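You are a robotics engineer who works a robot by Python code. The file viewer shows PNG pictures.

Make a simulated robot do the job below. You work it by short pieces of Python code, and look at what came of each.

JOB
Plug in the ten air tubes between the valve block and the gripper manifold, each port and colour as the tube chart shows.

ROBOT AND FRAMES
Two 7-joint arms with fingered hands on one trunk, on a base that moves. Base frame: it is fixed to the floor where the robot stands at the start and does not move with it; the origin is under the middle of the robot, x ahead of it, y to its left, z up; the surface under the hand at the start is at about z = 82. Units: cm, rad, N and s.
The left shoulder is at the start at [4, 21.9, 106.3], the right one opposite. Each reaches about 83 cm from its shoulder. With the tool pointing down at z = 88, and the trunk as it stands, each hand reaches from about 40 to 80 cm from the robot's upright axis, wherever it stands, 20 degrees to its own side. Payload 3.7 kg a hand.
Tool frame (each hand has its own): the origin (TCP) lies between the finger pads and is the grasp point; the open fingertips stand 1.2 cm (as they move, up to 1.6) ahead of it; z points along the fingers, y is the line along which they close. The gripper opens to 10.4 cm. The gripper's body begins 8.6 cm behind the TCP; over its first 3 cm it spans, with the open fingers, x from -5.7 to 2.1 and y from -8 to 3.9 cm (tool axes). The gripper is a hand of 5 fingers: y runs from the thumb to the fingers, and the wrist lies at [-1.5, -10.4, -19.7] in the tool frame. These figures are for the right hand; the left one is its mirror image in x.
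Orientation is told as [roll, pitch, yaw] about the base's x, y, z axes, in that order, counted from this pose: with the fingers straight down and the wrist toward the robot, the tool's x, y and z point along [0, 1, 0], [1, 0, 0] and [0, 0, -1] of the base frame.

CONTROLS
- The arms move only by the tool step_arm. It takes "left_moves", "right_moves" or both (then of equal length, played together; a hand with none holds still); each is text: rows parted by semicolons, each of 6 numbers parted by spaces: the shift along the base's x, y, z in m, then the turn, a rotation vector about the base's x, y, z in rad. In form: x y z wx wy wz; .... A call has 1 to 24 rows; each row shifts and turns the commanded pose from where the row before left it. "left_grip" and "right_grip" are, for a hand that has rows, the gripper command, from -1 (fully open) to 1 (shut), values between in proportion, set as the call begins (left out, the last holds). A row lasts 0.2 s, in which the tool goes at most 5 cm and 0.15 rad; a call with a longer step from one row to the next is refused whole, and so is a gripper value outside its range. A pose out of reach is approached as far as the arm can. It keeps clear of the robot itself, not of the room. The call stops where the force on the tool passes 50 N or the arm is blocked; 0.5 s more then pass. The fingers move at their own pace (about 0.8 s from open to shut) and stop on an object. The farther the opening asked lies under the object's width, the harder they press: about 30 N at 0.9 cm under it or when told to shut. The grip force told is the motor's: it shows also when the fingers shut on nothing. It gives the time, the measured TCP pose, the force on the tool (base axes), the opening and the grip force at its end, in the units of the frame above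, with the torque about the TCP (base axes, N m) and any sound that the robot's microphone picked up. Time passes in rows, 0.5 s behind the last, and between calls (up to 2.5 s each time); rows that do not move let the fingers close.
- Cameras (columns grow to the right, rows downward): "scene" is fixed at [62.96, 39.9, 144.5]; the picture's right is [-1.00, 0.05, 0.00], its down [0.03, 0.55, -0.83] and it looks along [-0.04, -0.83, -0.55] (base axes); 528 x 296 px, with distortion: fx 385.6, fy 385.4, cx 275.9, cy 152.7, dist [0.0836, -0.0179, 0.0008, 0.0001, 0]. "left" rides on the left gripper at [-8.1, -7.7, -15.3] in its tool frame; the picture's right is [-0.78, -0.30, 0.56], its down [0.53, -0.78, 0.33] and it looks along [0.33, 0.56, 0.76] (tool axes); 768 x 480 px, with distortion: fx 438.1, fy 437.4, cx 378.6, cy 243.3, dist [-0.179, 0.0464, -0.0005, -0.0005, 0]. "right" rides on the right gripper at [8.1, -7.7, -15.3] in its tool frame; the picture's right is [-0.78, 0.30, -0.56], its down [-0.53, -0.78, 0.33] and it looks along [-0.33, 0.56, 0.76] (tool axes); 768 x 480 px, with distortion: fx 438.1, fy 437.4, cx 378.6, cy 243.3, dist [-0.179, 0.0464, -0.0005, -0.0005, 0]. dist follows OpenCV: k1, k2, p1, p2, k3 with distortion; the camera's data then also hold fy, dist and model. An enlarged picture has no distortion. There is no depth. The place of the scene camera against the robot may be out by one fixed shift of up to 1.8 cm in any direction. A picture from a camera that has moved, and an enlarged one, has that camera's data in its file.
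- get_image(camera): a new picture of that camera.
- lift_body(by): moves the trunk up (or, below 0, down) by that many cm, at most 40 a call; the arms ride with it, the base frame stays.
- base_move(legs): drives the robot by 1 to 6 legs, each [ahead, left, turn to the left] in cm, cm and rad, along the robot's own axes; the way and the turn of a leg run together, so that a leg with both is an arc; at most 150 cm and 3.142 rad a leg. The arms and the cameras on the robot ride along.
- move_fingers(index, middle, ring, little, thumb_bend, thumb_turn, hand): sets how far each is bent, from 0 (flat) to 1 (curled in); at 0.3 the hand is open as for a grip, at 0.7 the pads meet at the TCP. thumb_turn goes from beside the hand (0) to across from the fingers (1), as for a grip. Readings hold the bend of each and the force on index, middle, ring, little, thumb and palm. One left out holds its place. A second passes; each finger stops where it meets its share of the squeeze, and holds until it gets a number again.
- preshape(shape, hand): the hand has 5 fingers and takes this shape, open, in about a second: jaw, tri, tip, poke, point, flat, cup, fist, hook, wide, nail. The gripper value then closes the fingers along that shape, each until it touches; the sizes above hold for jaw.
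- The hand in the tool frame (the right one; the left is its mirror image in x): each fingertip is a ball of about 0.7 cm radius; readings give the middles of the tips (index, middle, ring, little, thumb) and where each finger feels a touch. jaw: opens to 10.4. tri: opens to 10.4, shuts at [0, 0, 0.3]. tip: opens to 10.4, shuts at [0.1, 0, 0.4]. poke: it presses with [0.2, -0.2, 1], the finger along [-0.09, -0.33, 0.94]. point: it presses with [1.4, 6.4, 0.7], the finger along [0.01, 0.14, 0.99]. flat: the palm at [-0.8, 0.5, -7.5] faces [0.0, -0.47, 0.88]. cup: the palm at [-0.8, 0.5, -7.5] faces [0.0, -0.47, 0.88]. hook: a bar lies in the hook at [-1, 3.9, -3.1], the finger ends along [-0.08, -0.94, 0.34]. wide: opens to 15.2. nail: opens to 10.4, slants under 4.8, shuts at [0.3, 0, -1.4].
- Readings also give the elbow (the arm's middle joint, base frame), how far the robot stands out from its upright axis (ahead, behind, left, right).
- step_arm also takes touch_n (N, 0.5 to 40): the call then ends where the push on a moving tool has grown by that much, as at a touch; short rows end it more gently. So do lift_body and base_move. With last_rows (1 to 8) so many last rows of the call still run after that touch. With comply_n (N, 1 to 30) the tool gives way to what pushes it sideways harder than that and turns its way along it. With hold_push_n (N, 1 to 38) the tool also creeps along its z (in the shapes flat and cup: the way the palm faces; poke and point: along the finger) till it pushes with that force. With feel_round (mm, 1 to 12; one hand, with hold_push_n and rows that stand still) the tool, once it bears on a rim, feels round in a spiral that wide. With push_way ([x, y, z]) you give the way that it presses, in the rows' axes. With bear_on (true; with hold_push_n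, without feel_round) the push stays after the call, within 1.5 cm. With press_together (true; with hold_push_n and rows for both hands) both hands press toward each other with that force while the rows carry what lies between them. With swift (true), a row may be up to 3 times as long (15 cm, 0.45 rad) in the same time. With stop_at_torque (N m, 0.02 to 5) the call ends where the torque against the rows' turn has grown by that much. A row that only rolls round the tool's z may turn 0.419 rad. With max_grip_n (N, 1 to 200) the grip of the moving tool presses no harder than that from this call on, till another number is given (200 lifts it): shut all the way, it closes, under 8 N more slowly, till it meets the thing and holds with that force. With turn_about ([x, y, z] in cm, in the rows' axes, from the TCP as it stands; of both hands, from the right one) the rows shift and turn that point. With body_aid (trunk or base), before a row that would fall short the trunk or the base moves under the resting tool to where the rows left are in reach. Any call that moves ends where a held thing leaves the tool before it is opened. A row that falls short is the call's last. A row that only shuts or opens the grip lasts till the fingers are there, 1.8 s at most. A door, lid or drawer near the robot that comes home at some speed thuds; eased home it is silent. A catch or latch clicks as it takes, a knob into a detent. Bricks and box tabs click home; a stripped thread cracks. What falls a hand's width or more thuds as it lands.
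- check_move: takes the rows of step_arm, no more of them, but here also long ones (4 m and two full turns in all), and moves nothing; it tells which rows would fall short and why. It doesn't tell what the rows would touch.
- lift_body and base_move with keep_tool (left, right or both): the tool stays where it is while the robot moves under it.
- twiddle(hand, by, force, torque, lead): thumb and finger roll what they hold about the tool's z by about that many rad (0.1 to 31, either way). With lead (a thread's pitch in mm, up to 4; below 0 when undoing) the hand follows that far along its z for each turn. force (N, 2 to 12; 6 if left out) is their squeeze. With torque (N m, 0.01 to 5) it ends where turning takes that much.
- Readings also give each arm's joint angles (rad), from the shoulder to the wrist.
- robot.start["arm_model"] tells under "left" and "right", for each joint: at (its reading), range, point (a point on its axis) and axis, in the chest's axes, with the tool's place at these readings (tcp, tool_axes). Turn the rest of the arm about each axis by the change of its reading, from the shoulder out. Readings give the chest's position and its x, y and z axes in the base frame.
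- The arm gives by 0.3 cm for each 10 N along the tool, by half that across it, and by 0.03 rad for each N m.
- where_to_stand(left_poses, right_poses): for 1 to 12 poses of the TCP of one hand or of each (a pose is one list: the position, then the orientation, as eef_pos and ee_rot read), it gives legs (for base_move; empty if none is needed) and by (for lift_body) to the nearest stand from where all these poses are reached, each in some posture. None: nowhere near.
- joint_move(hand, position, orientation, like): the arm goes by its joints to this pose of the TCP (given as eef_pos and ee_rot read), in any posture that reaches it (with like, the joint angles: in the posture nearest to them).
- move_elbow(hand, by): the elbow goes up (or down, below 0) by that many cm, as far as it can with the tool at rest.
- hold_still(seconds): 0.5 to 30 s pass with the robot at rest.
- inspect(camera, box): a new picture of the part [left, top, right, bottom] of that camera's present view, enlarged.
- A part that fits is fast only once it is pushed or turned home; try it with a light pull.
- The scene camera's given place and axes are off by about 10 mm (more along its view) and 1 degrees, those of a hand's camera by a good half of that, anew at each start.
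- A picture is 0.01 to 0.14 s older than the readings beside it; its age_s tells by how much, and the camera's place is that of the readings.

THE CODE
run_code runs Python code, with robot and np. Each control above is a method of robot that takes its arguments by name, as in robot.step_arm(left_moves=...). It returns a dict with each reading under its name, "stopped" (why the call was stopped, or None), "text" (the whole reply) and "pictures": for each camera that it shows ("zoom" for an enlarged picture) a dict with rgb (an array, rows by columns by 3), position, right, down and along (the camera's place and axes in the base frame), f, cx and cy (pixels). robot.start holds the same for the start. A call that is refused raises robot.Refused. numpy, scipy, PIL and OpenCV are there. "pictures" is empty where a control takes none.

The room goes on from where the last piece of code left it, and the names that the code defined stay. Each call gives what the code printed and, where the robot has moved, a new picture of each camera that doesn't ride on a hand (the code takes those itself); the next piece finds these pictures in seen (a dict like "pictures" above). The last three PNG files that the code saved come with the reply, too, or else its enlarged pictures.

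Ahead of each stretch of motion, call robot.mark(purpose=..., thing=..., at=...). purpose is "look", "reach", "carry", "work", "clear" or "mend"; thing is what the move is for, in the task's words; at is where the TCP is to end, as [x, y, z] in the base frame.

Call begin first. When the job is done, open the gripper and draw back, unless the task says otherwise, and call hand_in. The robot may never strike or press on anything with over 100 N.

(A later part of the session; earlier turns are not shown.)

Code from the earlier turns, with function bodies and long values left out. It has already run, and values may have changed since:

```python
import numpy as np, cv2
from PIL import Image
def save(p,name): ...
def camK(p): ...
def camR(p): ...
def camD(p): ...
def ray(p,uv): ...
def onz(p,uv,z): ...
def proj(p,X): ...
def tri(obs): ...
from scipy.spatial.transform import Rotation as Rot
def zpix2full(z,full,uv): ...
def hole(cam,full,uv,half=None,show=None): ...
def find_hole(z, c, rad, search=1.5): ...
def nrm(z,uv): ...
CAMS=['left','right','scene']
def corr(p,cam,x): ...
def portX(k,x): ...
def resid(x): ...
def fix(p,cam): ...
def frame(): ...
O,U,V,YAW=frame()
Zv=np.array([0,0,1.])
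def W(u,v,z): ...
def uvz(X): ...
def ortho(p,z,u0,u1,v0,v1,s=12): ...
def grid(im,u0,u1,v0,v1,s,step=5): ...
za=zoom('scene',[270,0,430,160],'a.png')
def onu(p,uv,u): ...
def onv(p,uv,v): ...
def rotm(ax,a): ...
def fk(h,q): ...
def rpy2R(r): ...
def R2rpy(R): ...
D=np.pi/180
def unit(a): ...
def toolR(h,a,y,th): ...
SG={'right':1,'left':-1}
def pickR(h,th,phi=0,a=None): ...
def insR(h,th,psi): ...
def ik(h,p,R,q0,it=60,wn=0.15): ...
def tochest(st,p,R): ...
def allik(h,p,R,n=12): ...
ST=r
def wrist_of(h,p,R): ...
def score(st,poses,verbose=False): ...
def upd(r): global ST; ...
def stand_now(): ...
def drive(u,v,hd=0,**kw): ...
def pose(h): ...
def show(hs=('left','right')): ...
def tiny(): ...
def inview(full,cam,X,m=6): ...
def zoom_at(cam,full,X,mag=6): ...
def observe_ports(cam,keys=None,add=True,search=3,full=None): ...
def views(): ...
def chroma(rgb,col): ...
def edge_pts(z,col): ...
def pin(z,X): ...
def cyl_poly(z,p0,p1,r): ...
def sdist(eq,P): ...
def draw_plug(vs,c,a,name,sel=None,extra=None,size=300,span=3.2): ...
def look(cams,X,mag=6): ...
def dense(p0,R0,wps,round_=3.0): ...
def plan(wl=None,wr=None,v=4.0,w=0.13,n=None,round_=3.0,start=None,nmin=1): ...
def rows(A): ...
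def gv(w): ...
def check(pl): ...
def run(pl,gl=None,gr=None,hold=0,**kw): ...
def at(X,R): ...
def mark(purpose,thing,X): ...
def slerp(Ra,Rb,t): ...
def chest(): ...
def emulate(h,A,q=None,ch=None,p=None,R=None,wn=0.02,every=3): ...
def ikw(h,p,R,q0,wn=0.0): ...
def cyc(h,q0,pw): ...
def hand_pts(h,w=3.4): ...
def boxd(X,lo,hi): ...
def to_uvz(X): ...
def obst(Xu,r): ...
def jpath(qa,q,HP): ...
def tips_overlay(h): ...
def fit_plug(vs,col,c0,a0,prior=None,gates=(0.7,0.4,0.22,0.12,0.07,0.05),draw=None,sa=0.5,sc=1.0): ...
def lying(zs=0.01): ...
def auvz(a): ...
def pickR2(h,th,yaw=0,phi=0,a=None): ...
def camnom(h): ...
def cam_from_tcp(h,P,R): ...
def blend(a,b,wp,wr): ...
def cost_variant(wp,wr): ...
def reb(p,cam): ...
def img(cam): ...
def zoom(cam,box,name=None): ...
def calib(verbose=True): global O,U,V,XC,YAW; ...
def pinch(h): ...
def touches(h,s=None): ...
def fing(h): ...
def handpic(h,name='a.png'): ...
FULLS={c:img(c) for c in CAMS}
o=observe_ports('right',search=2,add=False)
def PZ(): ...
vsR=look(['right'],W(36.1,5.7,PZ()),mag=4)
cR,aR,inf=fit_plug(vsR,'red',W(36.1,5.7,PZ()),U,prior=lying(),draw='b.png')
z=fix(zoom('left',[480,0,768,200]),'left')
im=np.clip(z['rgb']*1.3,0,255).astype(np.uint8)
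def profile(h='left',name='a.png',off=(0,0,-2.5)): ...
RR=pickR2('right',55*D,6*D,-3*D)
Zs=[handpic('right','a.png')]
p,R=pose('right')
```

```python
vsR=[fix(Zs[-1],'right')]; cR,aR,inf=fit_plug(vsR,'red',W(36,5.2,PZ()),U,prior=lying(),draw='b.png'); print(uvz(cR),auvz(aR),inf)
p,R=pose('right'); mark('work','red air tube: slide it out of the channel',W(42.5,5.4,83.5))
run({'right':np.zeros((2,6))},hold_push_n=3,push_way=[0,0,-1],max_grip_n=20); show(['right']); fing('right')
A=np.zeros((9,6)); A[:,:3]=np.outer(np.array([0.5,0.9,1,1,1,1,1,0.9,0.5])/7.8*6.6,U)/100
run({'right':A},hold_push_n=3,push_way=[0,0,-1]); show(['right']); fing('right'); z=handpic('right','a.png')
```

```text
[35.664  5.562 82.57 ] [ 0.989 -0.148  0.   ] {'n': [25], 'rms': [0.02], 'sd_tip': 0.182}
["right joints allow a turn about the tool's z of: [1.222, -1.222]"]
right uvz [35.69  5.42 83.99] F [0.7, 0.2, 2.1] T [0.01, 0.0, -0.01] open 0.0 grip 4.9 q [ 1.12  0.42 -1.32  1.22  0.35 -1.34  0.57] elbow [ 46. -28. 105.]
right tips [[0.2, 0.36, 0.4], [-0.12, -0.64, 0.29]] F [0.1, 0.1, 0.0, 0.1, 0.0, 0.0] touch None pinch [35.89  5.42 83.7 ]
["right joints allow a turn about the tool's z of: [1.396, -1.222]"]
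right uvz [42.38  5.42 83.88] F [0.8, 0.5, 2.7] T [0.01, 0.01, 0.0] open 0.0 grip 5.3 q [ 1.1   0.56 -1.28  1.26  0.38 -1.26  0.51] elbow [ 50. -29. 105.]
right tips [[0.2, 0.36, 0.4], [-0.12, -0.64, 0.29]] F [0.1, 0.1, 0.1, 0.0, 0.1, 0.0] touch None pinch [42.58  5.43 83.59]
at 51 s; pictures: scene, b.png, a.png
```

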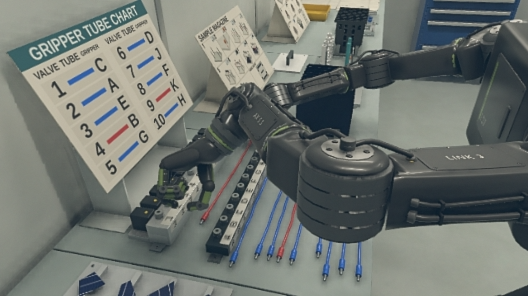

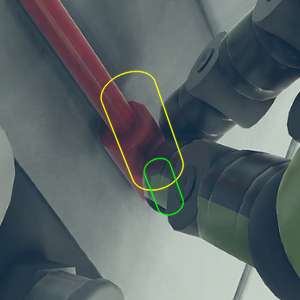

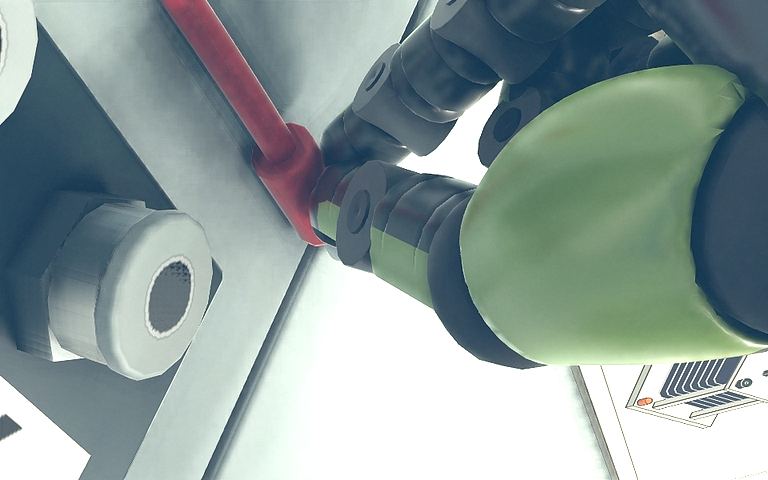

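```python
p,R=pose('right'); mark('reach','red air tube, right plug',W(42.5,5.4,83))
RR=pickR2('right',55*D,3*D,-5*D)
def PN(h): return np.array([0.25*SG[h],0,-1.35])
def atn(h,X,R): return (np.array(X)-R@PN(h),R)
def pinchn(h): p,R=pose(h); return uvz(p+R@PN(h))
run(plan(None,[atn('right',W(42.8,5.4,88.5),RR)],v=2))
upd(robot.preshape(shape='nail',hand='right'))
run(plan(None,[atn('right',W(42.6,5.4,86),RR)],n=4),gr=gv(2.3),hold=3)
show(['right']); print(ST['right_fingertips'],pinchn('right'))
FULLS={c:img(c) for c in CAMS}
o=observe_ports('right',search=2,add=True); print({k:v.round(2).tolist() for k,v in o.items()})
vsR=look(['right'],W(42.7,5.4,PZ()),mag=4); cR,aR,inf=fit_plug(vsR,'red',W(42.7,5.4,PZ()),U,prior=lying(),draw='b.png'); print(uvz(cR),auvz(aR),inf)
save(FULLS['right'],'a.png')
```

```text
STOPPED stopped in row 3 (right hand): the held thing left the tool; the commanded pose is now the measured one
["right joints allow a turn about the tool's z of: [1.396, -1.222]", 'stopped in row 3 (right hand): the held thing left the tool; the commanded pose is now the measured one']
["right joints allow a turn about the tool's z of: [1.222, -1.222]"]
right uvz [43.32  5.37 84.84] F [-0.2, -0.3, 0.4] T [-0.03, 0.0, 0.02] open 2.42 grip 0.0 q [ 1.12  0.55 -1.26  1.23  0.41 -1.31  0.48] elbow [ 49. -29. 106.]
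[[0.32, 1.82, -1.35], [-0.85, -0.41, -4.6], [-2.45, -0.76, -5.49], [-3.63, -0.78, -6.2], [0.16, -2.07, -1.49]] [42.333  5.4   85.796]
{'J': [0.04, -0.06], 'K': [0.01, -0.09]}
[42.491  4.982 82.57 ] [ 0.999  0.033 -0.   ] {'n': [110], 'rms': [0.017], 'sd_tip': 0.054}
at 55 s; pictures: scene, b.png, a.png
```

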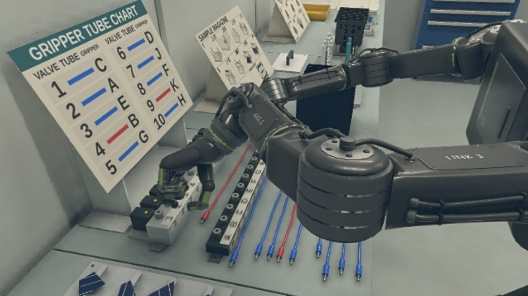

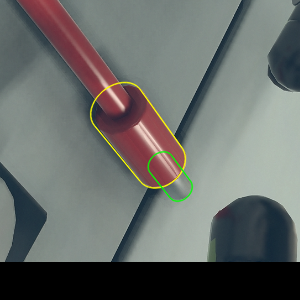

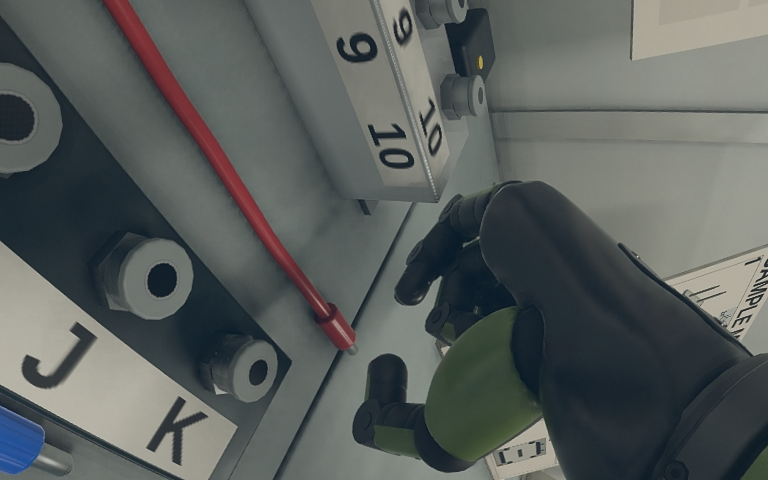

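```python
class Stop(Exception): pass
def run(pl,gl=None,gr=None,hold=0,ok=False,**kw):
    N=len(next(iter(pl.values())))+hold; pl={h:np.vstack([A,np.zeros((hold,6))]) for h,A in pl.items()}
    for i in range(0,N,24):
        a={h+'_moves':rows(A[i:i+24]) for h,A in pl.items()}
        if gl is not None: a['left_grip']=gl
        if gr is not None: a['right_grip']=gr
        r=upd(robot.step_arm(**a,**kw))
        ex=[l for l in r['text'].split('\n') if not l.startswith(('left_','right_','left joints','right joints','time_s','trunk travel','robot x','stands out','chest '))]
        if ex: print([l[:200] for l in ex])
        if r['stopped']:
            if ok or ('touch_n' in kw and 'as much as was asked' in r['stopped']): break
            show(list(pl)); raise Stop(r['stopped'])
    return r
def fing(h):
    p,R=pose(h); t=ST.get(h+'_touch')
    print(h,'tips',ST[h+'_fingertips'][::4],'F',ST[h+'_finger forces'],'touch',t,'pinch',(pinchn(h) if ST[h+'_shape']=='nail' else pinch(h)).round(2),'touch z',[round(uvz(p+R@np.array(x))[2],2) for x in (t or []) if x])
run(plan(None,[atn('right',W(42.45,5.05,82.5),RR)],v=0.4),touch_n=4.0); show(['right']); fing('right'); z=handpic('right')
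```

```text
["stopped in row 7 (right hand): the force on the tool changed by as much as was asked; the commanded pose now lies on the row's line, as far along as the tool got"]
right uvz [43.55  5.15 83.56] F [-1.8, -3.0, 0.8] T [0.08, -0.08, -0.07] open 2.35 grip 0.2 q [ 1.1   0.55 -1.26  1.21  0.39 -1.29  0.49] elbow [ 49. -29. 105.]
right tips [[0.2, 1.95, -1.42], [0.29, -1.99, -1.57]] F [2.6, 0.0, 0.1, 0.1, 0.0, 0.0] touch [[1.37, 4.31, -5.63], None, None, None, None] pinch [42.57  5.18 84.52] touch z [np.float64(87.02)]
at 57 s; pictures: scene, a.png
```

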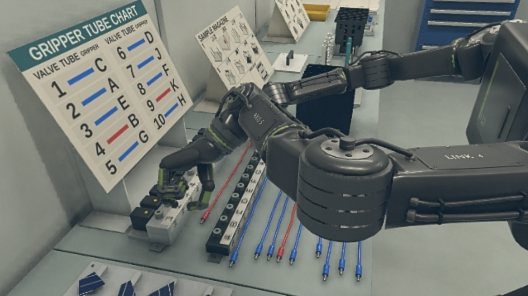

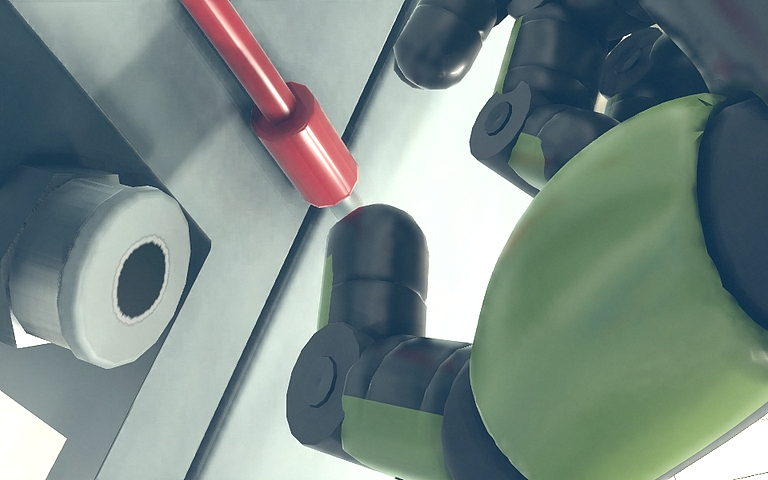

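```python
RR=pickR2('right',55*D,11*D,-3*D)
run(plan(None,[atn('right',W(42.5,5.0,84.4),RR)],n=3))
run(plan(None,[atn('right',W(42.45,5.05,82.5),RR)],v=0.35),touch_n=4.5); show(['right']); fing('right'); z=handpic('right')
```

```text
['the right forearm leant on something, up to 14 N', "stopped in row 6 (right hand): the force on the tool changed by as much as was asked; the commanded pose now lies on the row's line, as far along as the tool got"]
right uvz [43.8   5.15 82.73] F [-4.9, -2.5, -1.5] T [0.03, -0.11, 0.05] open 2.39 grip 0.1 q [ 1.05  0.62 -1.26  1.3   0.37 -1.15  0.45] elbow [ 52. -31. 105.]
right tips [[0.25, 1.86, -1.37], [0.29, -1.99, -1.57]] F [4.6, 0.1, 0.1, 0.0, 0.1, 0.0] touch [[0.77, 5.04, -5.3], None, None, None, None] pinch [42.84  5.01 83.7 ] touch z [np.float64(86.43)]
at 60 s; pictures: scene, a.png
```

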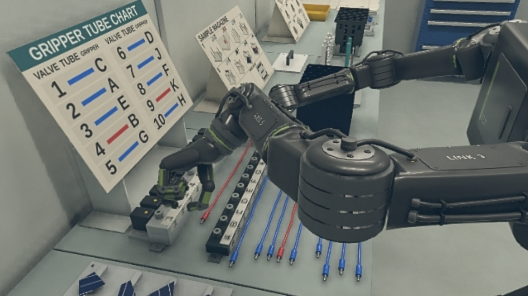

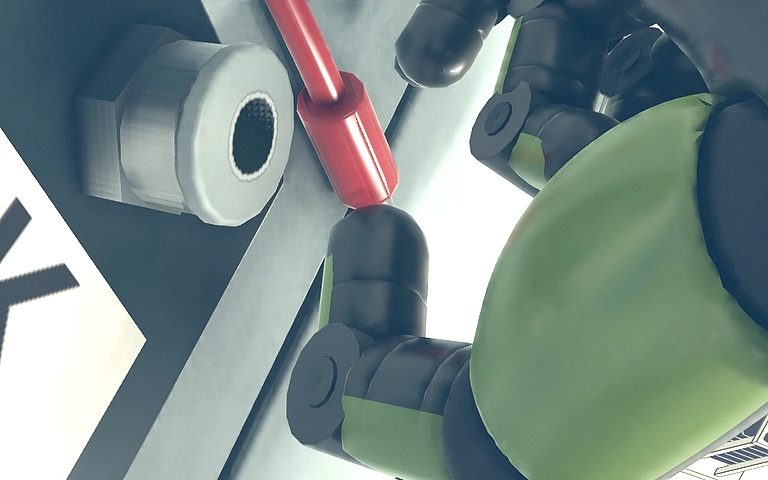

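```python
z=zoom('scene',[270,50,390,150]); Image.fromarray(cv2.resize(np.clip(z['rgb']*2.2,0,255).astype(np.uint8),None,fx=2,fy=2,interpolation=cv2.INTER_CUBIC)).save('a.png')
p,R=pose('right'); print(uvz(wrist_of('right',p,R)),uvz(ST['right_elbow']))
Image.fromarray(cv2.resize(np.clip(za['rgb']*2.2,0,255).astype(np.uint8),None,fx=2,fy=2,interpolation=cv2.INTER_CUBIC)).save('b.png')
```

```text
[ 35.812  -6.281 100.217] [ 51.617 -30.815 104.63 ]
at 60 s; pictures: a.png, b.png
```

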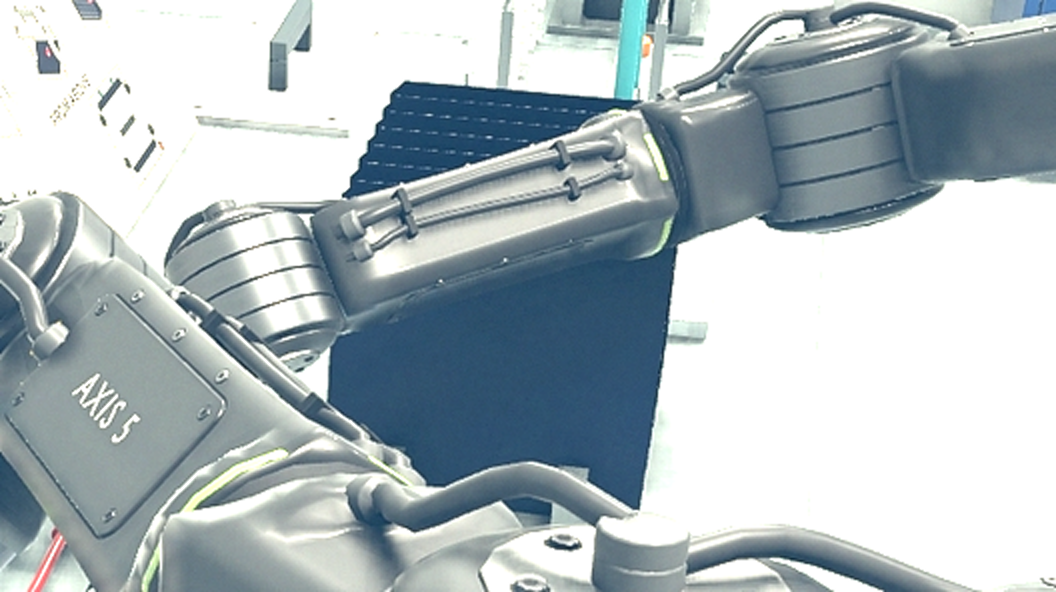

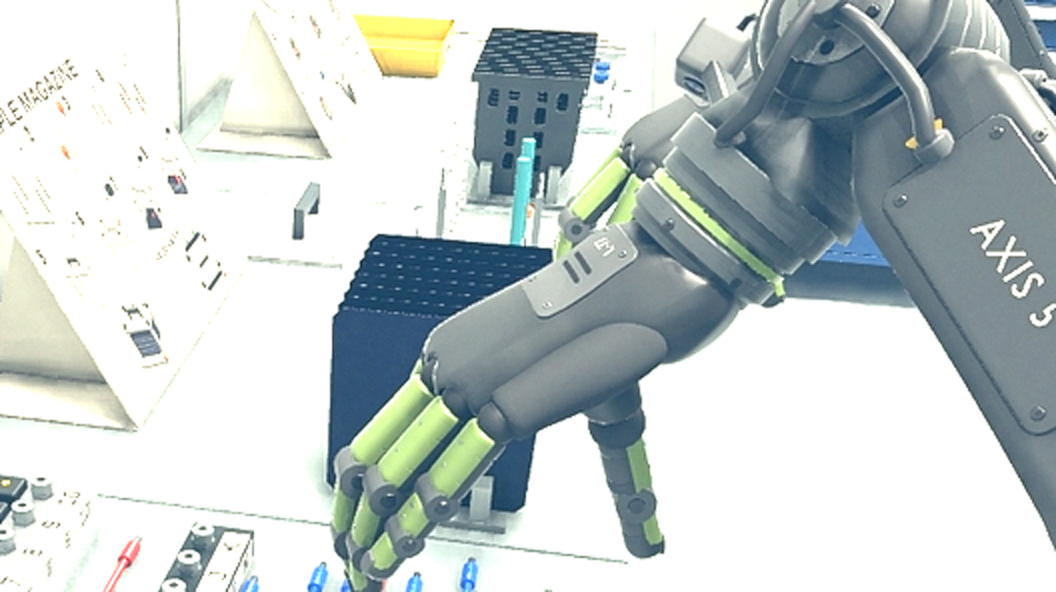

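```python
WAF=((49.3,-24.5,80),(69,-7,98.7))
def arm_clear(h,q,ch=None):
    c,Rc=ch or chest(); p,R,pts,ax=fk(h,q); P=to_uvz(pts@Rc.T+c); t=np.linspace(0,1,12)[:,None]
    fore=P[3]+t*(P[5]-P[3]); upper=P[1]+t*(P[3]-P[1]); rf=np.interp(t[:,0],[0,0.15,0.3,1],[7.3,7.0,5.8,5.3])
    waf=min((boxd(fore,*WAF)-rf).min(),(boxd(upper,*WAF)-6.5).min())
    tab=min((boxd(fore,(-60,-33,70),(100,40,83.2))-rf).min(),(boxd(upper,(-60,-33,70),(100,40,83.2))-6.5).min())
    return waf,tab,P[3]
q=np.array(ST['right_joint angles']); print(arm_clear('right',q))
p0,R0_,_,_=fk('right',q)
for i in range(12):
    pp,RR_,pts,ax=fk('right',q); J=np.r_[np.cross(ax,pp-pts).T/20,ax.T]; n=np.linalg.svd(J)[2][-1]
    if fk('right',q+1e-3*n)[2][3][2]<pts[3][2]: n=-n
    q,e,_=ik('right',p0,R0_,q+0.08*n,it=5,wn=0); cl=arm_clear('right',q); print(q.round(2),round(cl[0],1),cl[2].round(0))
tiny()
```

```text
(np.float64(-1.0223314756938695), np.float64(11.905252124835382), array([ 50.998, -30.846, 104.773]))
[ 1.08  0.63 -1.32  1.29  0.4  -1.14  0.48] -0.5 [ 51. -31. 106.]
[ 1.12  0.64 -1.38  1.29  0.42 -1.13  0.51] -0.0 [ 51. -30. 106.]
[ 1.15  0.64 -1.44  1.29  0.44 -1.12  0.54] 0.5 [ 51. -30. 107.]
[ 1.19  0.65 -1.5   1.29  0.47 -1.1   0.57] 1.1 [ 51. -30. 108.]
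[ 1.22  0.65 -1.56  1.29  0.49 -1.09  0.6 ] 1.7 [ 52. -30. 109.]
[ 1.26  0.65 -1.62  1.29  0.51 -1.07  0.63] 2.3 [ 51. -29. 109.]
[ 1.29  0.64 -1.68  1.29  0.54 -1.06  0.66] 2.9 [ 51. -29. 110.]
[ 1.33  0.64 -1.74  1.29  0.56 -1.04  0.69] 3.3 [ 51. -29. 111.]
[ 1.36  0.64 -1.8   1.29  0.58 -1.03  0.72] 3.7 [ 51. -28. 112.]
[ 1.39  0.63 -1.86  1.29  0.61 -1.01  0.75] 4.1 [ 51. -28. 112.]
[ 1.43  0.62 -1.92  1.29  0.63 -0.99  0.78] 4.5 [ 51. -28. 113.]
[ 1.46  0.61 -1.97  1.29  0.65 -0.97  0.81] 4.8 [ 51. -28. 114.]
at 60 s; pictures: t.png
```

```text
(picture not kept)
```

```python
mark('mend','clear the wafer rack with the right forearm',ST['right_eef_pos'])
upd(robot.move_elbow(hand='right',by=9)); print(ST['stopped'],[l for l in ST['text'].split('\n') if 'leant' in l]); show(['right']); print(arm_clear('right',ST['right_joint angles']))
mark('reach','red air tube, right plug',W(42.6,4.1,83))
RR=pickR2('right',55*D,6*D,-3*D)
run(plan(None,[atn('right',W(42.7,4.15,83.55),RR)],n=3)); fing('right')
run(plan(None,[atn('right',W(42.55,4.15,82.5),RR)],v=0.3),touch_n=4.0); show(['right']); fing('right'); z=handpic('right')
```

```text
None ['the right forearm leant on something, up to 11 N']
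right uvz [43.64  5.01 82.55] F [-3.0, -1.0, -0.3] T [0.03, -0.05, 0.0] open 2.29 grip 0.1 q [ 1.46  0.61 -1.98  1.3   0.65 -0.98  0.81] elbow [ 51. -28. 114.]
(np.float64(4.71410971310795), np.float64(11.749387413727487), array([ 50.701, -27.55 , 113.764]))
right tips [[0.18, 1.93, -1.37], [0.29, -1.99, -1.57]] F [0.0, 0.0, 0.1, 0.0, 0.0, 0.1] touch None pinch [42.64  4.22 83.65] touch z []
["stopped in row 6 (right hand): the force on the tool changed by as much as was asked; the commanded pose now lies on the row's line, as far along as the tool got"]
right uvz [43.53  4.21 81.96] F [-0.5, -0.8, 2.8] T [0.01, -0.06, 0.03] open 2.32 grip 0.2 q [ 1.46  0.57 -2.    1.28  0.67 -1.04  0.88] elbow [ 50. -27. 113.]
right tips [[0.18, 1.93, -1.37], [0.29, -1.99, -1.57]] F [3.1, 0.0, 0.0, 0.1, 0.0, 0.0] touch [[0.67, 1.42, -0.74], None, None, None, None] pinch [42.56  4.16 82.92] touch z [np.float64(82.11)]
at 64 s; pictures: scene, a.png
```

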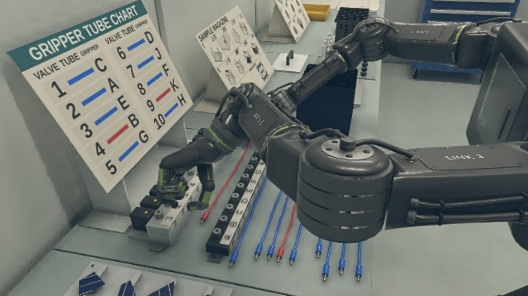

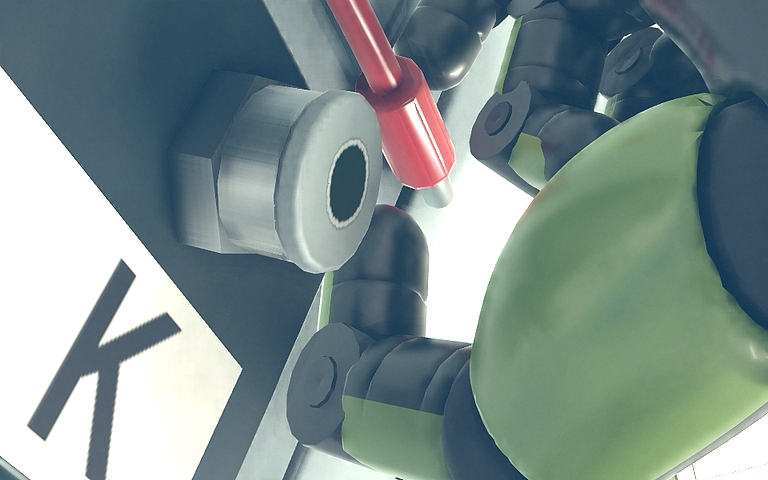

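```python
run({'right':np.zeros((1,6))},gr=1.0,max_grip_n=5,hold_push_n=3,push_way=[0,0,-1]); show(['right']); fing('right')
Zs=[handpic('right','a.png')]
p,R=pose('right'); mark('carry','red air tube, right plug',p+[0,0,1.6])
run({'right':np.array([[0,0,0.008,0,0,0]]*2)},ok=True); show(['right']); fing('right'); Zs.append(handpic('right','b.png'))
```

```text
right uvz [43.54  4.18 81.98] F [2.0, 0.3, 3.1] T [0.08, -0.04, -0.03] open 0.69 grip 5.2 q [ 1.46  0.58 -2.    1.28  0.67 -1.04  0.88] elbow [ 50. -27. 113.]
right tips [[0.42, 0.93, -1.42], [0.28, -1.27, -1.45]] F [6.4, 0.0, 0.0, 0.1, 3.6, 0.0] touch [[0.48, 0.84, -0.97], None, None, None, [0.22, -0.67, -1.0]] pinch [42.57  4.13 82.94] touch z [np.float64(82.46), np.float64(82.71)]
right uvz [43.6   4.27 83.42] F [0.0, -0.3, -0.7] T [0.02, -0.01, -0.01] open 0.59 grip 3.0 q [ 1.48  0.59 -1.98  1.32  0.69 -1.07  0.86] elbow [ 50. -27. 114.]
right tips [[0.52, 0.92, -1.23], [0.2, -1.33, -1.42]] F [2.6, 0.0, 0.0, 0.1, 2.5, 0.0] touch [[0.36, 0.37, -1.23], None, None, None, [0.17, -0.86, -1.09]] pinch [42.62  4.22 84.38] touch z [np.float64(84.2), np.float64(84.26)]
at 67 s; pictures: scene, a.png, b.png
```

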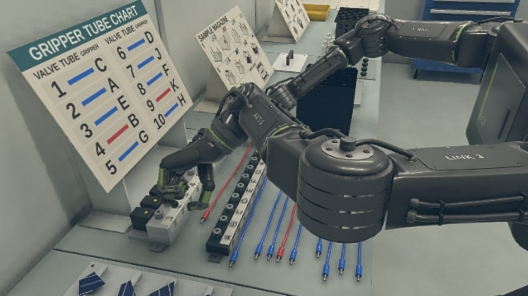

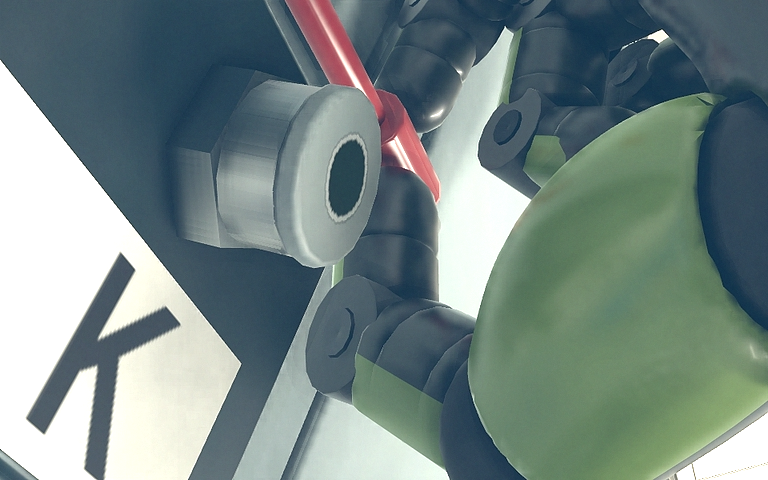

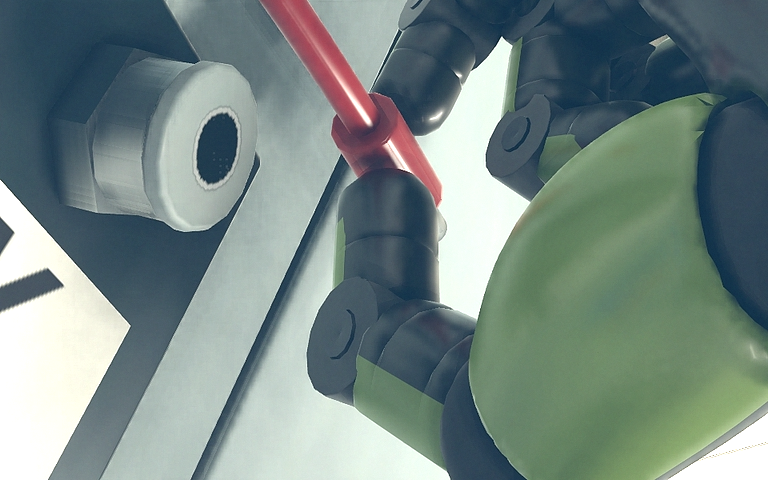

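```python
def inhand_own(h,z,col,c0=None,a0=None,th=55*D):
    p,R=pose(h); t=np.array(ST[h+'_fingertips']); mid=(t[0]+t[4])/2
    a0=np.array([-SG[h]*np.sin(th),0,np.cos(th)]) if a0 is None else a0; c0=mid+0.2*np.array([SG[h]*0.57,0,0.82]) if c0 is None else c0
    def pr(c,a):
        ct=R.T@(c-p)-mid; at_=R.T@a; off=ct-at_*(ct@at_); return np.array([off[1]/0.12,np.hypot(off[0],off[2])/0.3])
    c,a,inf=fit_plug([fix(z,h)],col,p+R@c0,R@a0,prior=pr,gates=(0.45,0.3,0.2,0.12,0.07,0.05),sa=0.3,sc=0.5)
    ct=R.T@(c-p);at_=R.T@a; print(h,'in hand c',ct.round(2),'theta',round(np.degrees(np.arctan2(-SG[h]*at_[0],at_[2])),1),'skew',round(np.degrees(np.arcsin(at_[1])),1),inf)
    return ct,at_,draw_plug([fix(z,h)],c,a,None)
T=[inhand_own('right',Zs[-1],'red')[2]]
run({'right':np.zeros((2,6))},gr=1.0,max_grip_n=18,ok=True); show(['right']); fing('right'); z=handpic('right','a.png'); T.append(inhand_own('right',z,'red')[2])
upd(robot.hold_still(seconds=3)); show(['right']); fing('right'); z=handpic('right','a.png'); T.append(inhand_own('right',z,'red')[2])
Image.fromarray(np.hstack(T)).save('b.png')
```

```text
right in hand c [ 0.42 -0.22 -1.11] theta 55.0 skew -0.9 {'n': [105], 'rms': [0.011], 'sd_tip': 0.243}
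right uvz [43.57  4.27 83.39] F [0.1, 0.5, -0.1] T [0.04, 0.03, -0.03] open 0.51 grip 8.4 q [ 1.48  0.59 -1.98  1.32  0.69 -1.07  0.86] elbow [ 50. -27. 114.]
right tips [[0.52, 0.92, -1.23], [0.2, -1.33, -1.42]] F [7.1, 0.0, 0.1, 0.1, 7.0, 0.0] touch [[0.23, 0.27, -0.87], None, None, None, [-0.03, -0.85, -0.92]] pinch [42.59  4.22 84.35] touch z [np.float64(83.96), np.float64(84.21)]
right in hand c [ 0.43 -0.24 -1.11] theta 56.1 skew -1.0 {'n': [100], 'rms': [0.006], 'sd_tip': 0.243}
right uvz [43.57  4.27 83.39] F [-0.2, 0.0, -0.2] T [0.02, 0.04, 0.0] open 0.51 grip 8.0 q [ 1.48  0.59 -1.98  1.32  0.69 -1.07  0.86] elbow [ 50. -27. 114.]
right tips [[0.52, 0.92, -1.23], [0.2, -1.33, -1.42]] F [7.0, 0.0, 0.1, 0.0, 6.9, 0.0] touch [[0.14, 0.32, -0.88], None, None, None, [0.04, -0.79, -0.89]] pinch [42.59  4.22 84.35] touch z [np.float64(84.01), np.float64(84.14)]
right in hand c [ 0.4  -0.24 -1.07] theta 55.8 skew -0.8 {'n': [101], 'rms': [0.009], 'sd_tip': 0.241}
at 71 s; pictures: scene, a.png, b.png
```

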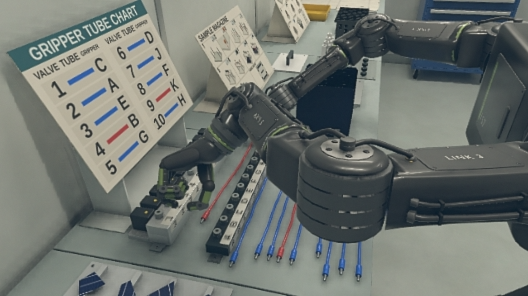

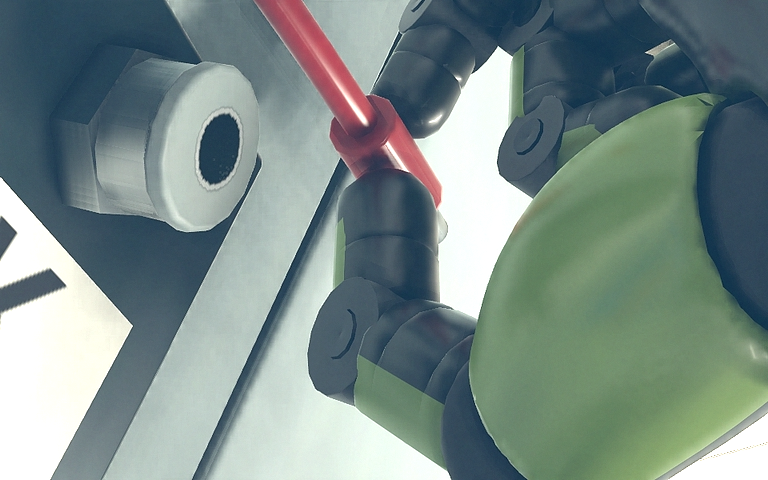

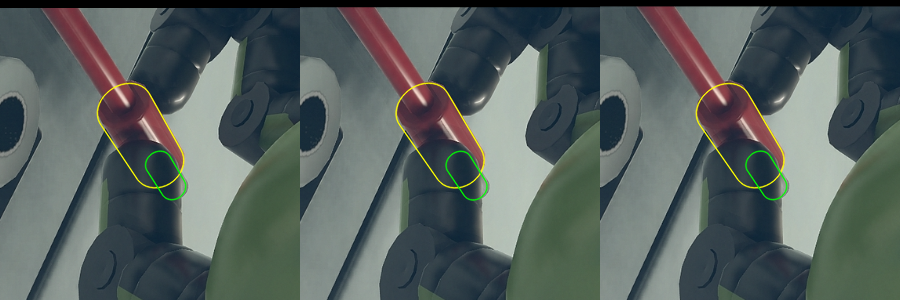

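```python
def safe(pl,verbose=True):
    ok=True
    for h,A in pl.items():
        o=emulate(h,A,every=0); cl=np.array([arm_clear(h,x[0])[:2] for x in o]); err=max(x[2] for x in o)
        p,R=pose(h); HPn=hand_pts(h); ob=[]
        for r_ in A:
            p=p+r_[:3]*100;R=Rot.from_rotvec(r_[3:]).as_matrix()@R; ob.append(obst(to_uvz(p+HPn[:,:3]@R.T),HPn[:,3]))
        ob=np.min(ob,0)
        if verbose: print(h,'rows',len(A),'arm clr wafer/table',cl.min(0).round(1),'hand clr wafer/chart/tent',ob.round(1),'err',round(err,2),'q',o[-1][0].round(2),'elbow',o[-1][1].round(0))
        ok&=cl.min()>1.0 and ob.min()>1.0
    t=check(pl).split('\n')[0]
    if 'every row is in reach' not in t: ok=False; print(t)
    return ok
RR=pickR2('right',55*D,0,0)
PLN=plan(None,[atn('right',W(42,4.5,90),RR),atn('right',W(34,4,103),RR)],v=3)
if safe(PLN):
    mark('carry','red air tube',W(34,4,103)); run(PLN); show(['right']); fing('right')
    save(img('left'),'a.png'); save(img('right'),'b.png'); zoom('scene',[150,60,350,260],'c.png')
```

```text
right rows 9 arm clr wafer/table [ 6.2 13.7] hand clr wafer/chart/tent [ 8.9 11.8 10.5] err 0.0 q [ 1.69  0.48 -1.7   1.42  0.83 -1.54  0.76] elbow [ 47. -26. 121.]
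right uvz [ 34.93   4.1  102.14] F [0.6, -0.1, 0.5] T [-0.01, 0.0, -0.03] open 0.46 grip 8.1 q [ 1.78  0.46 -1.83  1.42  0.92 -1.48  0.81] elbow [ 47. -26. 123.]
right tips [[0.42, 0.79, -1.33], [0.31, -1.35, -1.46]] F [6.1, 0.1, 0.1, 0.1, 6.0, 0.0] touch [[-0.14, 0.32, -0.76], None, None, None, [-0.12, -0.8, -0.69]] pinch [ 33.95   4.1  103.1 ] touch z [np.float64(102.84), np.float64(102.77)]
at 73 s; pictures: scene, a.png, b.png, c.png
```

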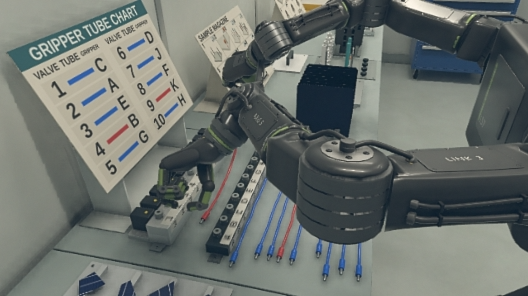

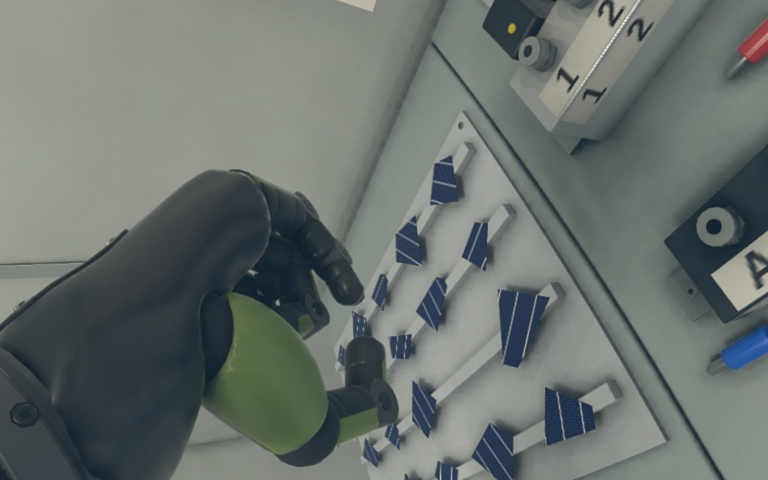

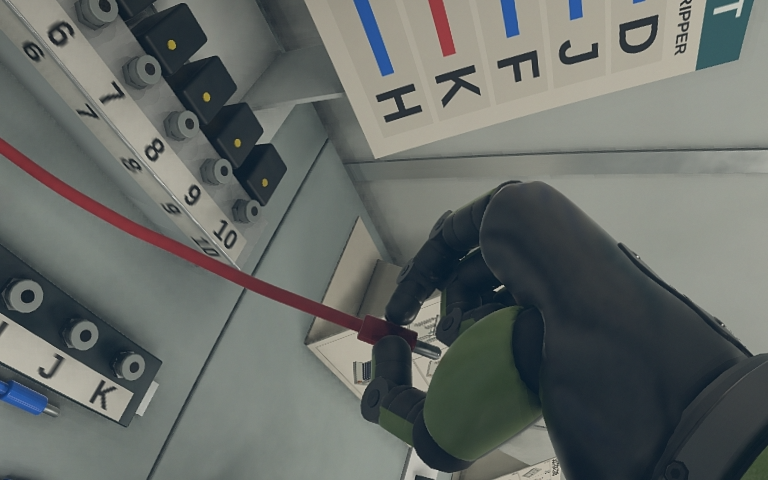

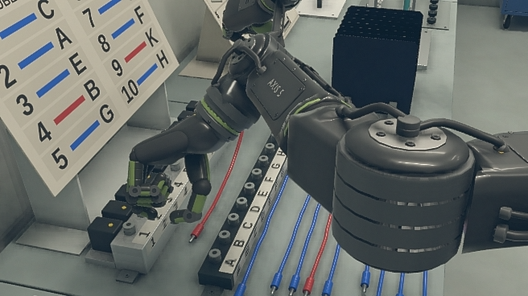

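```python
z=handpic('right','a.png'); ct,at_,T=inhand_own('right',z,'red',th=92*D); Image.fromarray(T).save('b.png')
FULLS={c:img(c) for c in CAMS}
f=fix(FULLS['right'],'right')
print([uvz(onv(f,q,v)).round(1).tolist() for q,v in [((360,325),4.0),((300,303),4.1),((240,280),4.3),((180,250),4.5),((120,222),4.7),((60,186),5.0),((0,146),5.2)]])
vsL=look(['left','scene'],W(5.5,6.2,PZ()),mag=4); cL,aL,inf=fit_plug(vsL,'red',W(5.5,6.2,PZ()),-U,prior=lying(),draw='c.png'); print(uvz(cL),auvz(aL),inf)
```

```text
right in hand c [ 0.53 -0.35 -1.17] theta 111.2 skew 1.7 {'n': [93], 'rms': [0.008], 'sd_tip': 0.401}
[[33.7, 4.0, 101.3], [32.5, 4.1, 98.8], [31.3, 4.3, 95.9], [29.5, 4.5, 93.3], [27.7, 4.7, 90.2], [25.3, 5.0, 87.4], [22.5, 5.2, 85.0]]
[ 5.83   5.994 82.57 ] [-0.997  0.075  0.   ] {'n': [92, 0], 'rms': [0.014, 0], 'sd_tip': 0.072}
at 73 s; pictures: a.png, b.png, c.png
```

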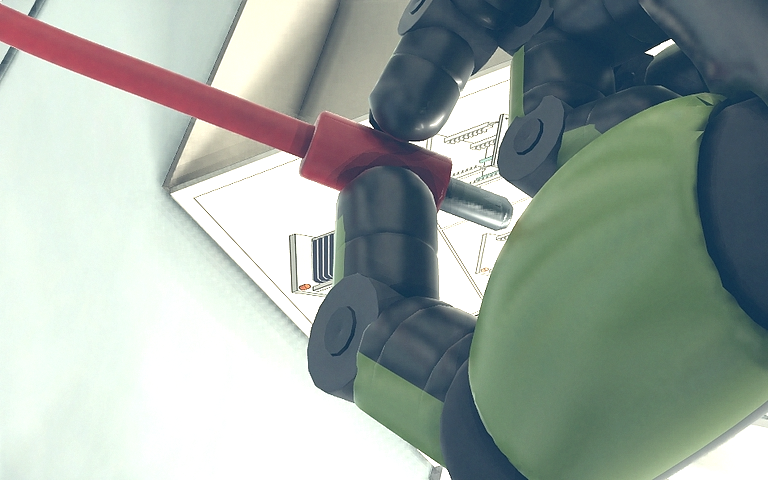

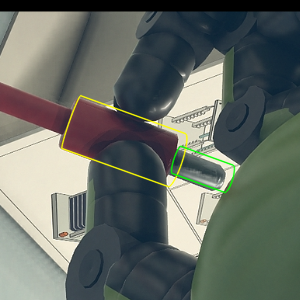

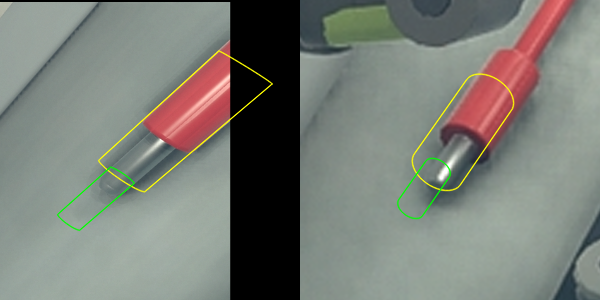

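```python
mark('reach','hanging plug of the red air tube',W(22,0,92))
upd(robot.preshape(shape='tri',hand='left')); print(ST['left_fingertips'],ST['left_bend'])
RR=pickR2('right',50*D,0,0)
TH=38*D
RLg=insR('left',TH,25*D)
wr=[atn('right',W(27,4.5,113),RR),atn('right',W(22,3.5,122),RR),atn('right',W(22,1,129),RR)]
wl=[(W(2,-2,98),slerp(pose('left')[1],RLg,0.6)),(W(12,-4,95),RLg)]
PLN=plan(wl,wr,v=3,round_=4)
if safe(PLN):
    mark('carry','red air tube',W(22,1,129)); run(PLN,gl=gv(3.5)); show(); fing('right'); print(ST['left_fingertips'])
    save(img('left'),'a.png'); save(img('right'),'b.png')
```

```text
[[-0.83, 5.87, 0.31], [0.9, 5.36, 0.41], [2.53, -0.75, -5.5], [3.66, -0.81, -6.17], [-0.06, -5.93, 0.28]] [0.3, 0.34, 0.95, 0.96, 0.33, 0.96]
left rows 12 arm clr wafer/table [41. 17.] hand clr wafer/chart/tent [35.1 16.7 44.5] err 0.0 q [ 1.22  0.52 -1.4   1.9   0.47 -1.27  2.1 ] elbow [-24. -28. 108.]
right rows 12 arm clr wafer/table [17.4 31.2] hand clr wafer/chart/tent [16.6 16.1 19.5] err 0.0 q [ 2.16  0.01 -1.68  0.88  1.16 -1.79  0.42] elbow [ 32. -28. 135.]
left uvz [12.04 -4.29 95.05] F [1.1, -0.4, -0.1] T [-0.04, 0.01, 0.03] open 3.64 grip 0.1 q [ 1.23  0.52 -1.42  1.91  0.47 -1.26  2.12] elbow [-24. -28. 108.]
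right uvz [ 22.96   0.9  128.12] F [1.1, -0.5, -0.2] T [0.01, -0.01, 0.04] open 0.45 grip 7.8 q [ 2.15  0.   -1.65  0.87  1.12 -1.8   0.41] elbow [ 33. -28. 134.]
right tips [[0.42, 0.79, -1.33], [0.31, -1.35, -1.46]] F [6.1, 0.0, 0.0, 0.0, 6.1, 0.0] touch [[-0.07, 0.24, -0.87], None, None, None, [-0.05, -0.8, -0.65]] pinch [ 21.9    0.9  128.99] touch z [np.float64(128.83), np.float64(128.65)]
[[-0.91, 2.41, 0.36], [0.89, 2.51, 0.45], [2.53, -0.71, -5.62], [3.74, -0.8, -6.07], [0.01, -2.54, 0.3]]
at 80 s; pictures: scene, a.png, b.png
```

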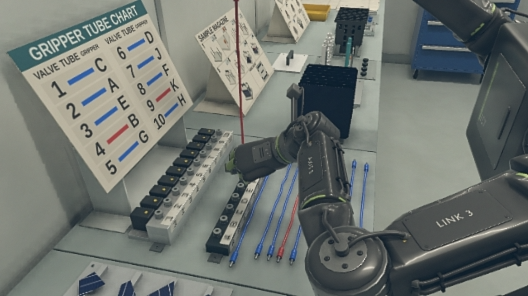

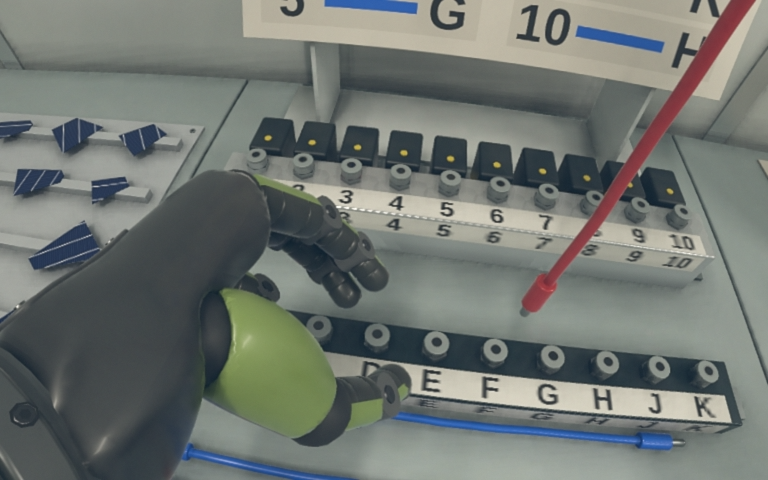

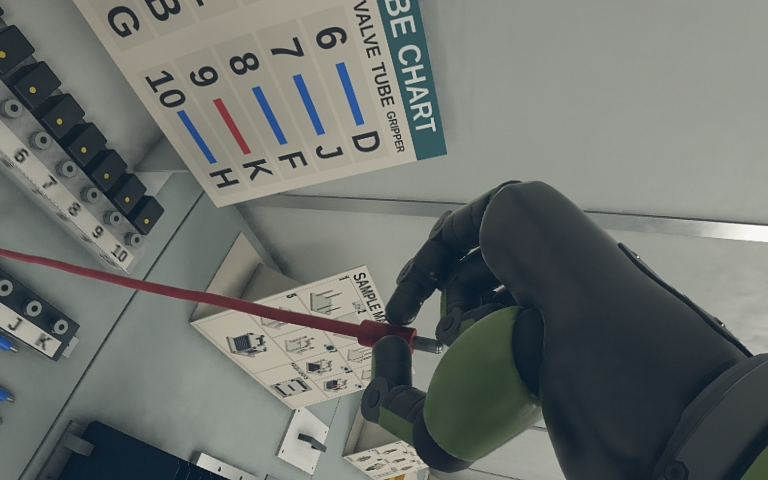

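```python
FULLS={c:img(c) for c in CAMS}
for cam in ('left','right'):
    o=observe_ports(cam,search=2.5); print(cam,{k:v.round(2).tolist() for k,v in o.items()})
calib()
X0=tri([(fix(FULLS['left'],'left'),(540,293)),(fix(FULLS['scene'],'scene'),(244,152))]); print(uvz(X0[0]),X0[1])
zs=zoom('scene',[200,110,290,190],'a.png')
Xg=onz(fix(FULLS['left'],'left'),(540,293),92.9); print(uvz(Xg))
vs=look(['left'],Xg,mag=5); c,a,inf=fit_plug(vs,'red',Xg,-Zv,draw='b.png',sa=0.15); print(uvz(c),auvz(a),inf)
vs=look(['left'],Xg,mag=5); c,a,inf=fit_plug(vs,'red',Xg,-Zv,draw='c.png',sa=0.15); print(uvz(c),auvz(a),inf)
```

```text
left {'C': [-0.07, 0.08], 'D': [-0.06, 0.07], 'E': [-0.06, 0.08], 'F': [-0.05, 0.08], 'G': [-0.05, 0.08], 'H': [-0.04, 0.09], 'J': [-0.04, 0.09], 'K': [-0.04, 0.09], '1': [-0.07, 0.06], '2': [-0.06, 0.06], '3': [-0.06, 0.06], '4': [-0.06, 0.06], '5': [-0.05, 0.07], '6': [-0.05, 0.07], '7': [-0.04, 0.07], '8': [-0.03, 0.07], '9': [-0.03, 0.08], '10': [-0.03, 0.08]}
right {'J': [-0.01, -0.08], 'K': [-0.01, -0.09], '5': [-0.02, -0.06], '6': [-0.02, -0.06], '7': [-0.02, -0.07], '8': [-0.02, -0.07], '9': [-0.03, -0.07], '10': [-0.03, -0.08]}
[[-0.008  0.004 -0.     0.308 -0.232 -0.5  ]
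 [ 0.     0.007 -0.009 -0.096 -0.796 -0.907]
 [-0.003 -0.004 -0.002 -0.898 -0.293  0.059]]
[[ 73.023 -20.415  85.683  -0.293   4.003]
 [ 85.485 -24.177  88.28   -0.293   4.004]]
rms 0.31 max 1.2 sd [0.078 0.048 0.055 0.001 0.003] tips [-0.09  0.    0.07  0.06]
view rot(mrad) [0.  1.3 0.9 0.4 0.5 1.2 0.6 0.4 0.4 0.7] pos [0.    0.107 0.022 0.051 0.079 0.016 0.085 0.053 0.05  0.035]
[20.744  0.378 92.356] [0.12793806123165774, 0.12793806123164705]
[20.574  0.179 92.9  ]
[21.797  0.903 91.964] [ 0.007  0.02  -1.   ] {'n': [199], 'rms': [0.012], 'sd_tip': 0.408}
[21.796  0.903 91.965] [ 0.007  0.02  -1.   ] {'n': [199], 'rms': [0.012], 'sd_tip': 0.407}
at 80 s; pictures: a.png, b.png, c.png
```

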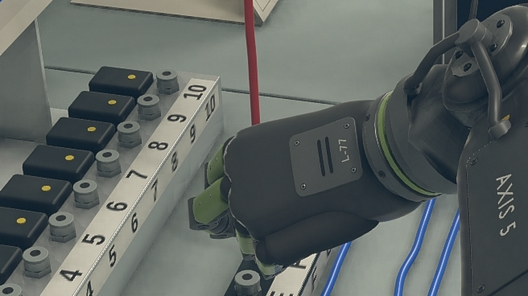

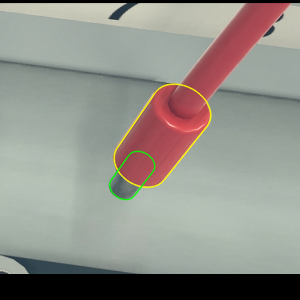

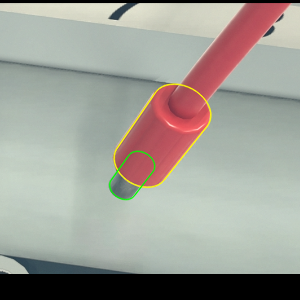

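```python
def hdir(h,psi): return SG[h]*np.cos(psi)*U-np.sin(psi)*V
PT=np.array([0,0.1,0.35])
def att(X,R): return (np.array(X)-R@PT,R)
v1=vs[0]
psi=25*D; RLg=insR('left',TH,psi)
mark('reach','hanging plug of the red air tube',Xg)
run(plan([att(Xg+3.2*hdir('left',psi),RLg)],None,v=2.5))
FULLS={c:img(c) for c in CAMS}
o=observe_ports('left',search=2.5); print({k:v.round(2).tolist() for k,v in o.items()})
v2=look(['left'],Xg,mag=4)[0]
c,a,inf=fit_plug([v1,v2],'red',Xg,-Zv,draw='b.png',sa=0.15); print(uvz(c),auvz(a),inf)
c1,a1,inf=fit_plug([v2],'red',Xg,-Zv,sa=0.15); print(uvz(c1),auvz(a1),inf)
zs=fix(zoom('scene',[200,110,290,190]),'scene'); im=zs['rgb'].copy()
for t in (0,4,8,12): q=pin(zs,c+t*Zv)[0]; cv2.circle(im,(int(q[0]),int(q[1])),2,(0,255,0),-1)
Image.fromarray(im).save('c.png'); save(FULLS['left'],'a.png')
```

```text
{'E': [0.05, -0.07], 'F': [0.04, -0.07], 'G': [0.03, -0.06], 'H': [0.01, -0.06], 'J': [-0.0, -0.06], 'K': [-0.02, -0.06], '1': [0.07, -0.08], '2': [0.06, -0.07], '3': [0.06, -0.06], '4': [0.06, -0.05], '5': [0.05, -0.05], '6': [0.04, -0.04], '7': [0.03, -0.03], '8': [0.02, -0.03], '9': [0.01, -0.01], '10': [-0.01, -0.01]}
[21.82   0.938 91.913] [ 0.005  0.017 -1.   ] {'n': [199, 4], 'rms': [0.011, 0.029], 'sd_tip': 0.353}
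[20.574  0.179 92.9  ] [ 0.  0. -1.] {'n': [0], 'rms': [0], 'sd_tip': 1.805}
at 81 s; pictures: scene, b.png, c.png, a.png
```

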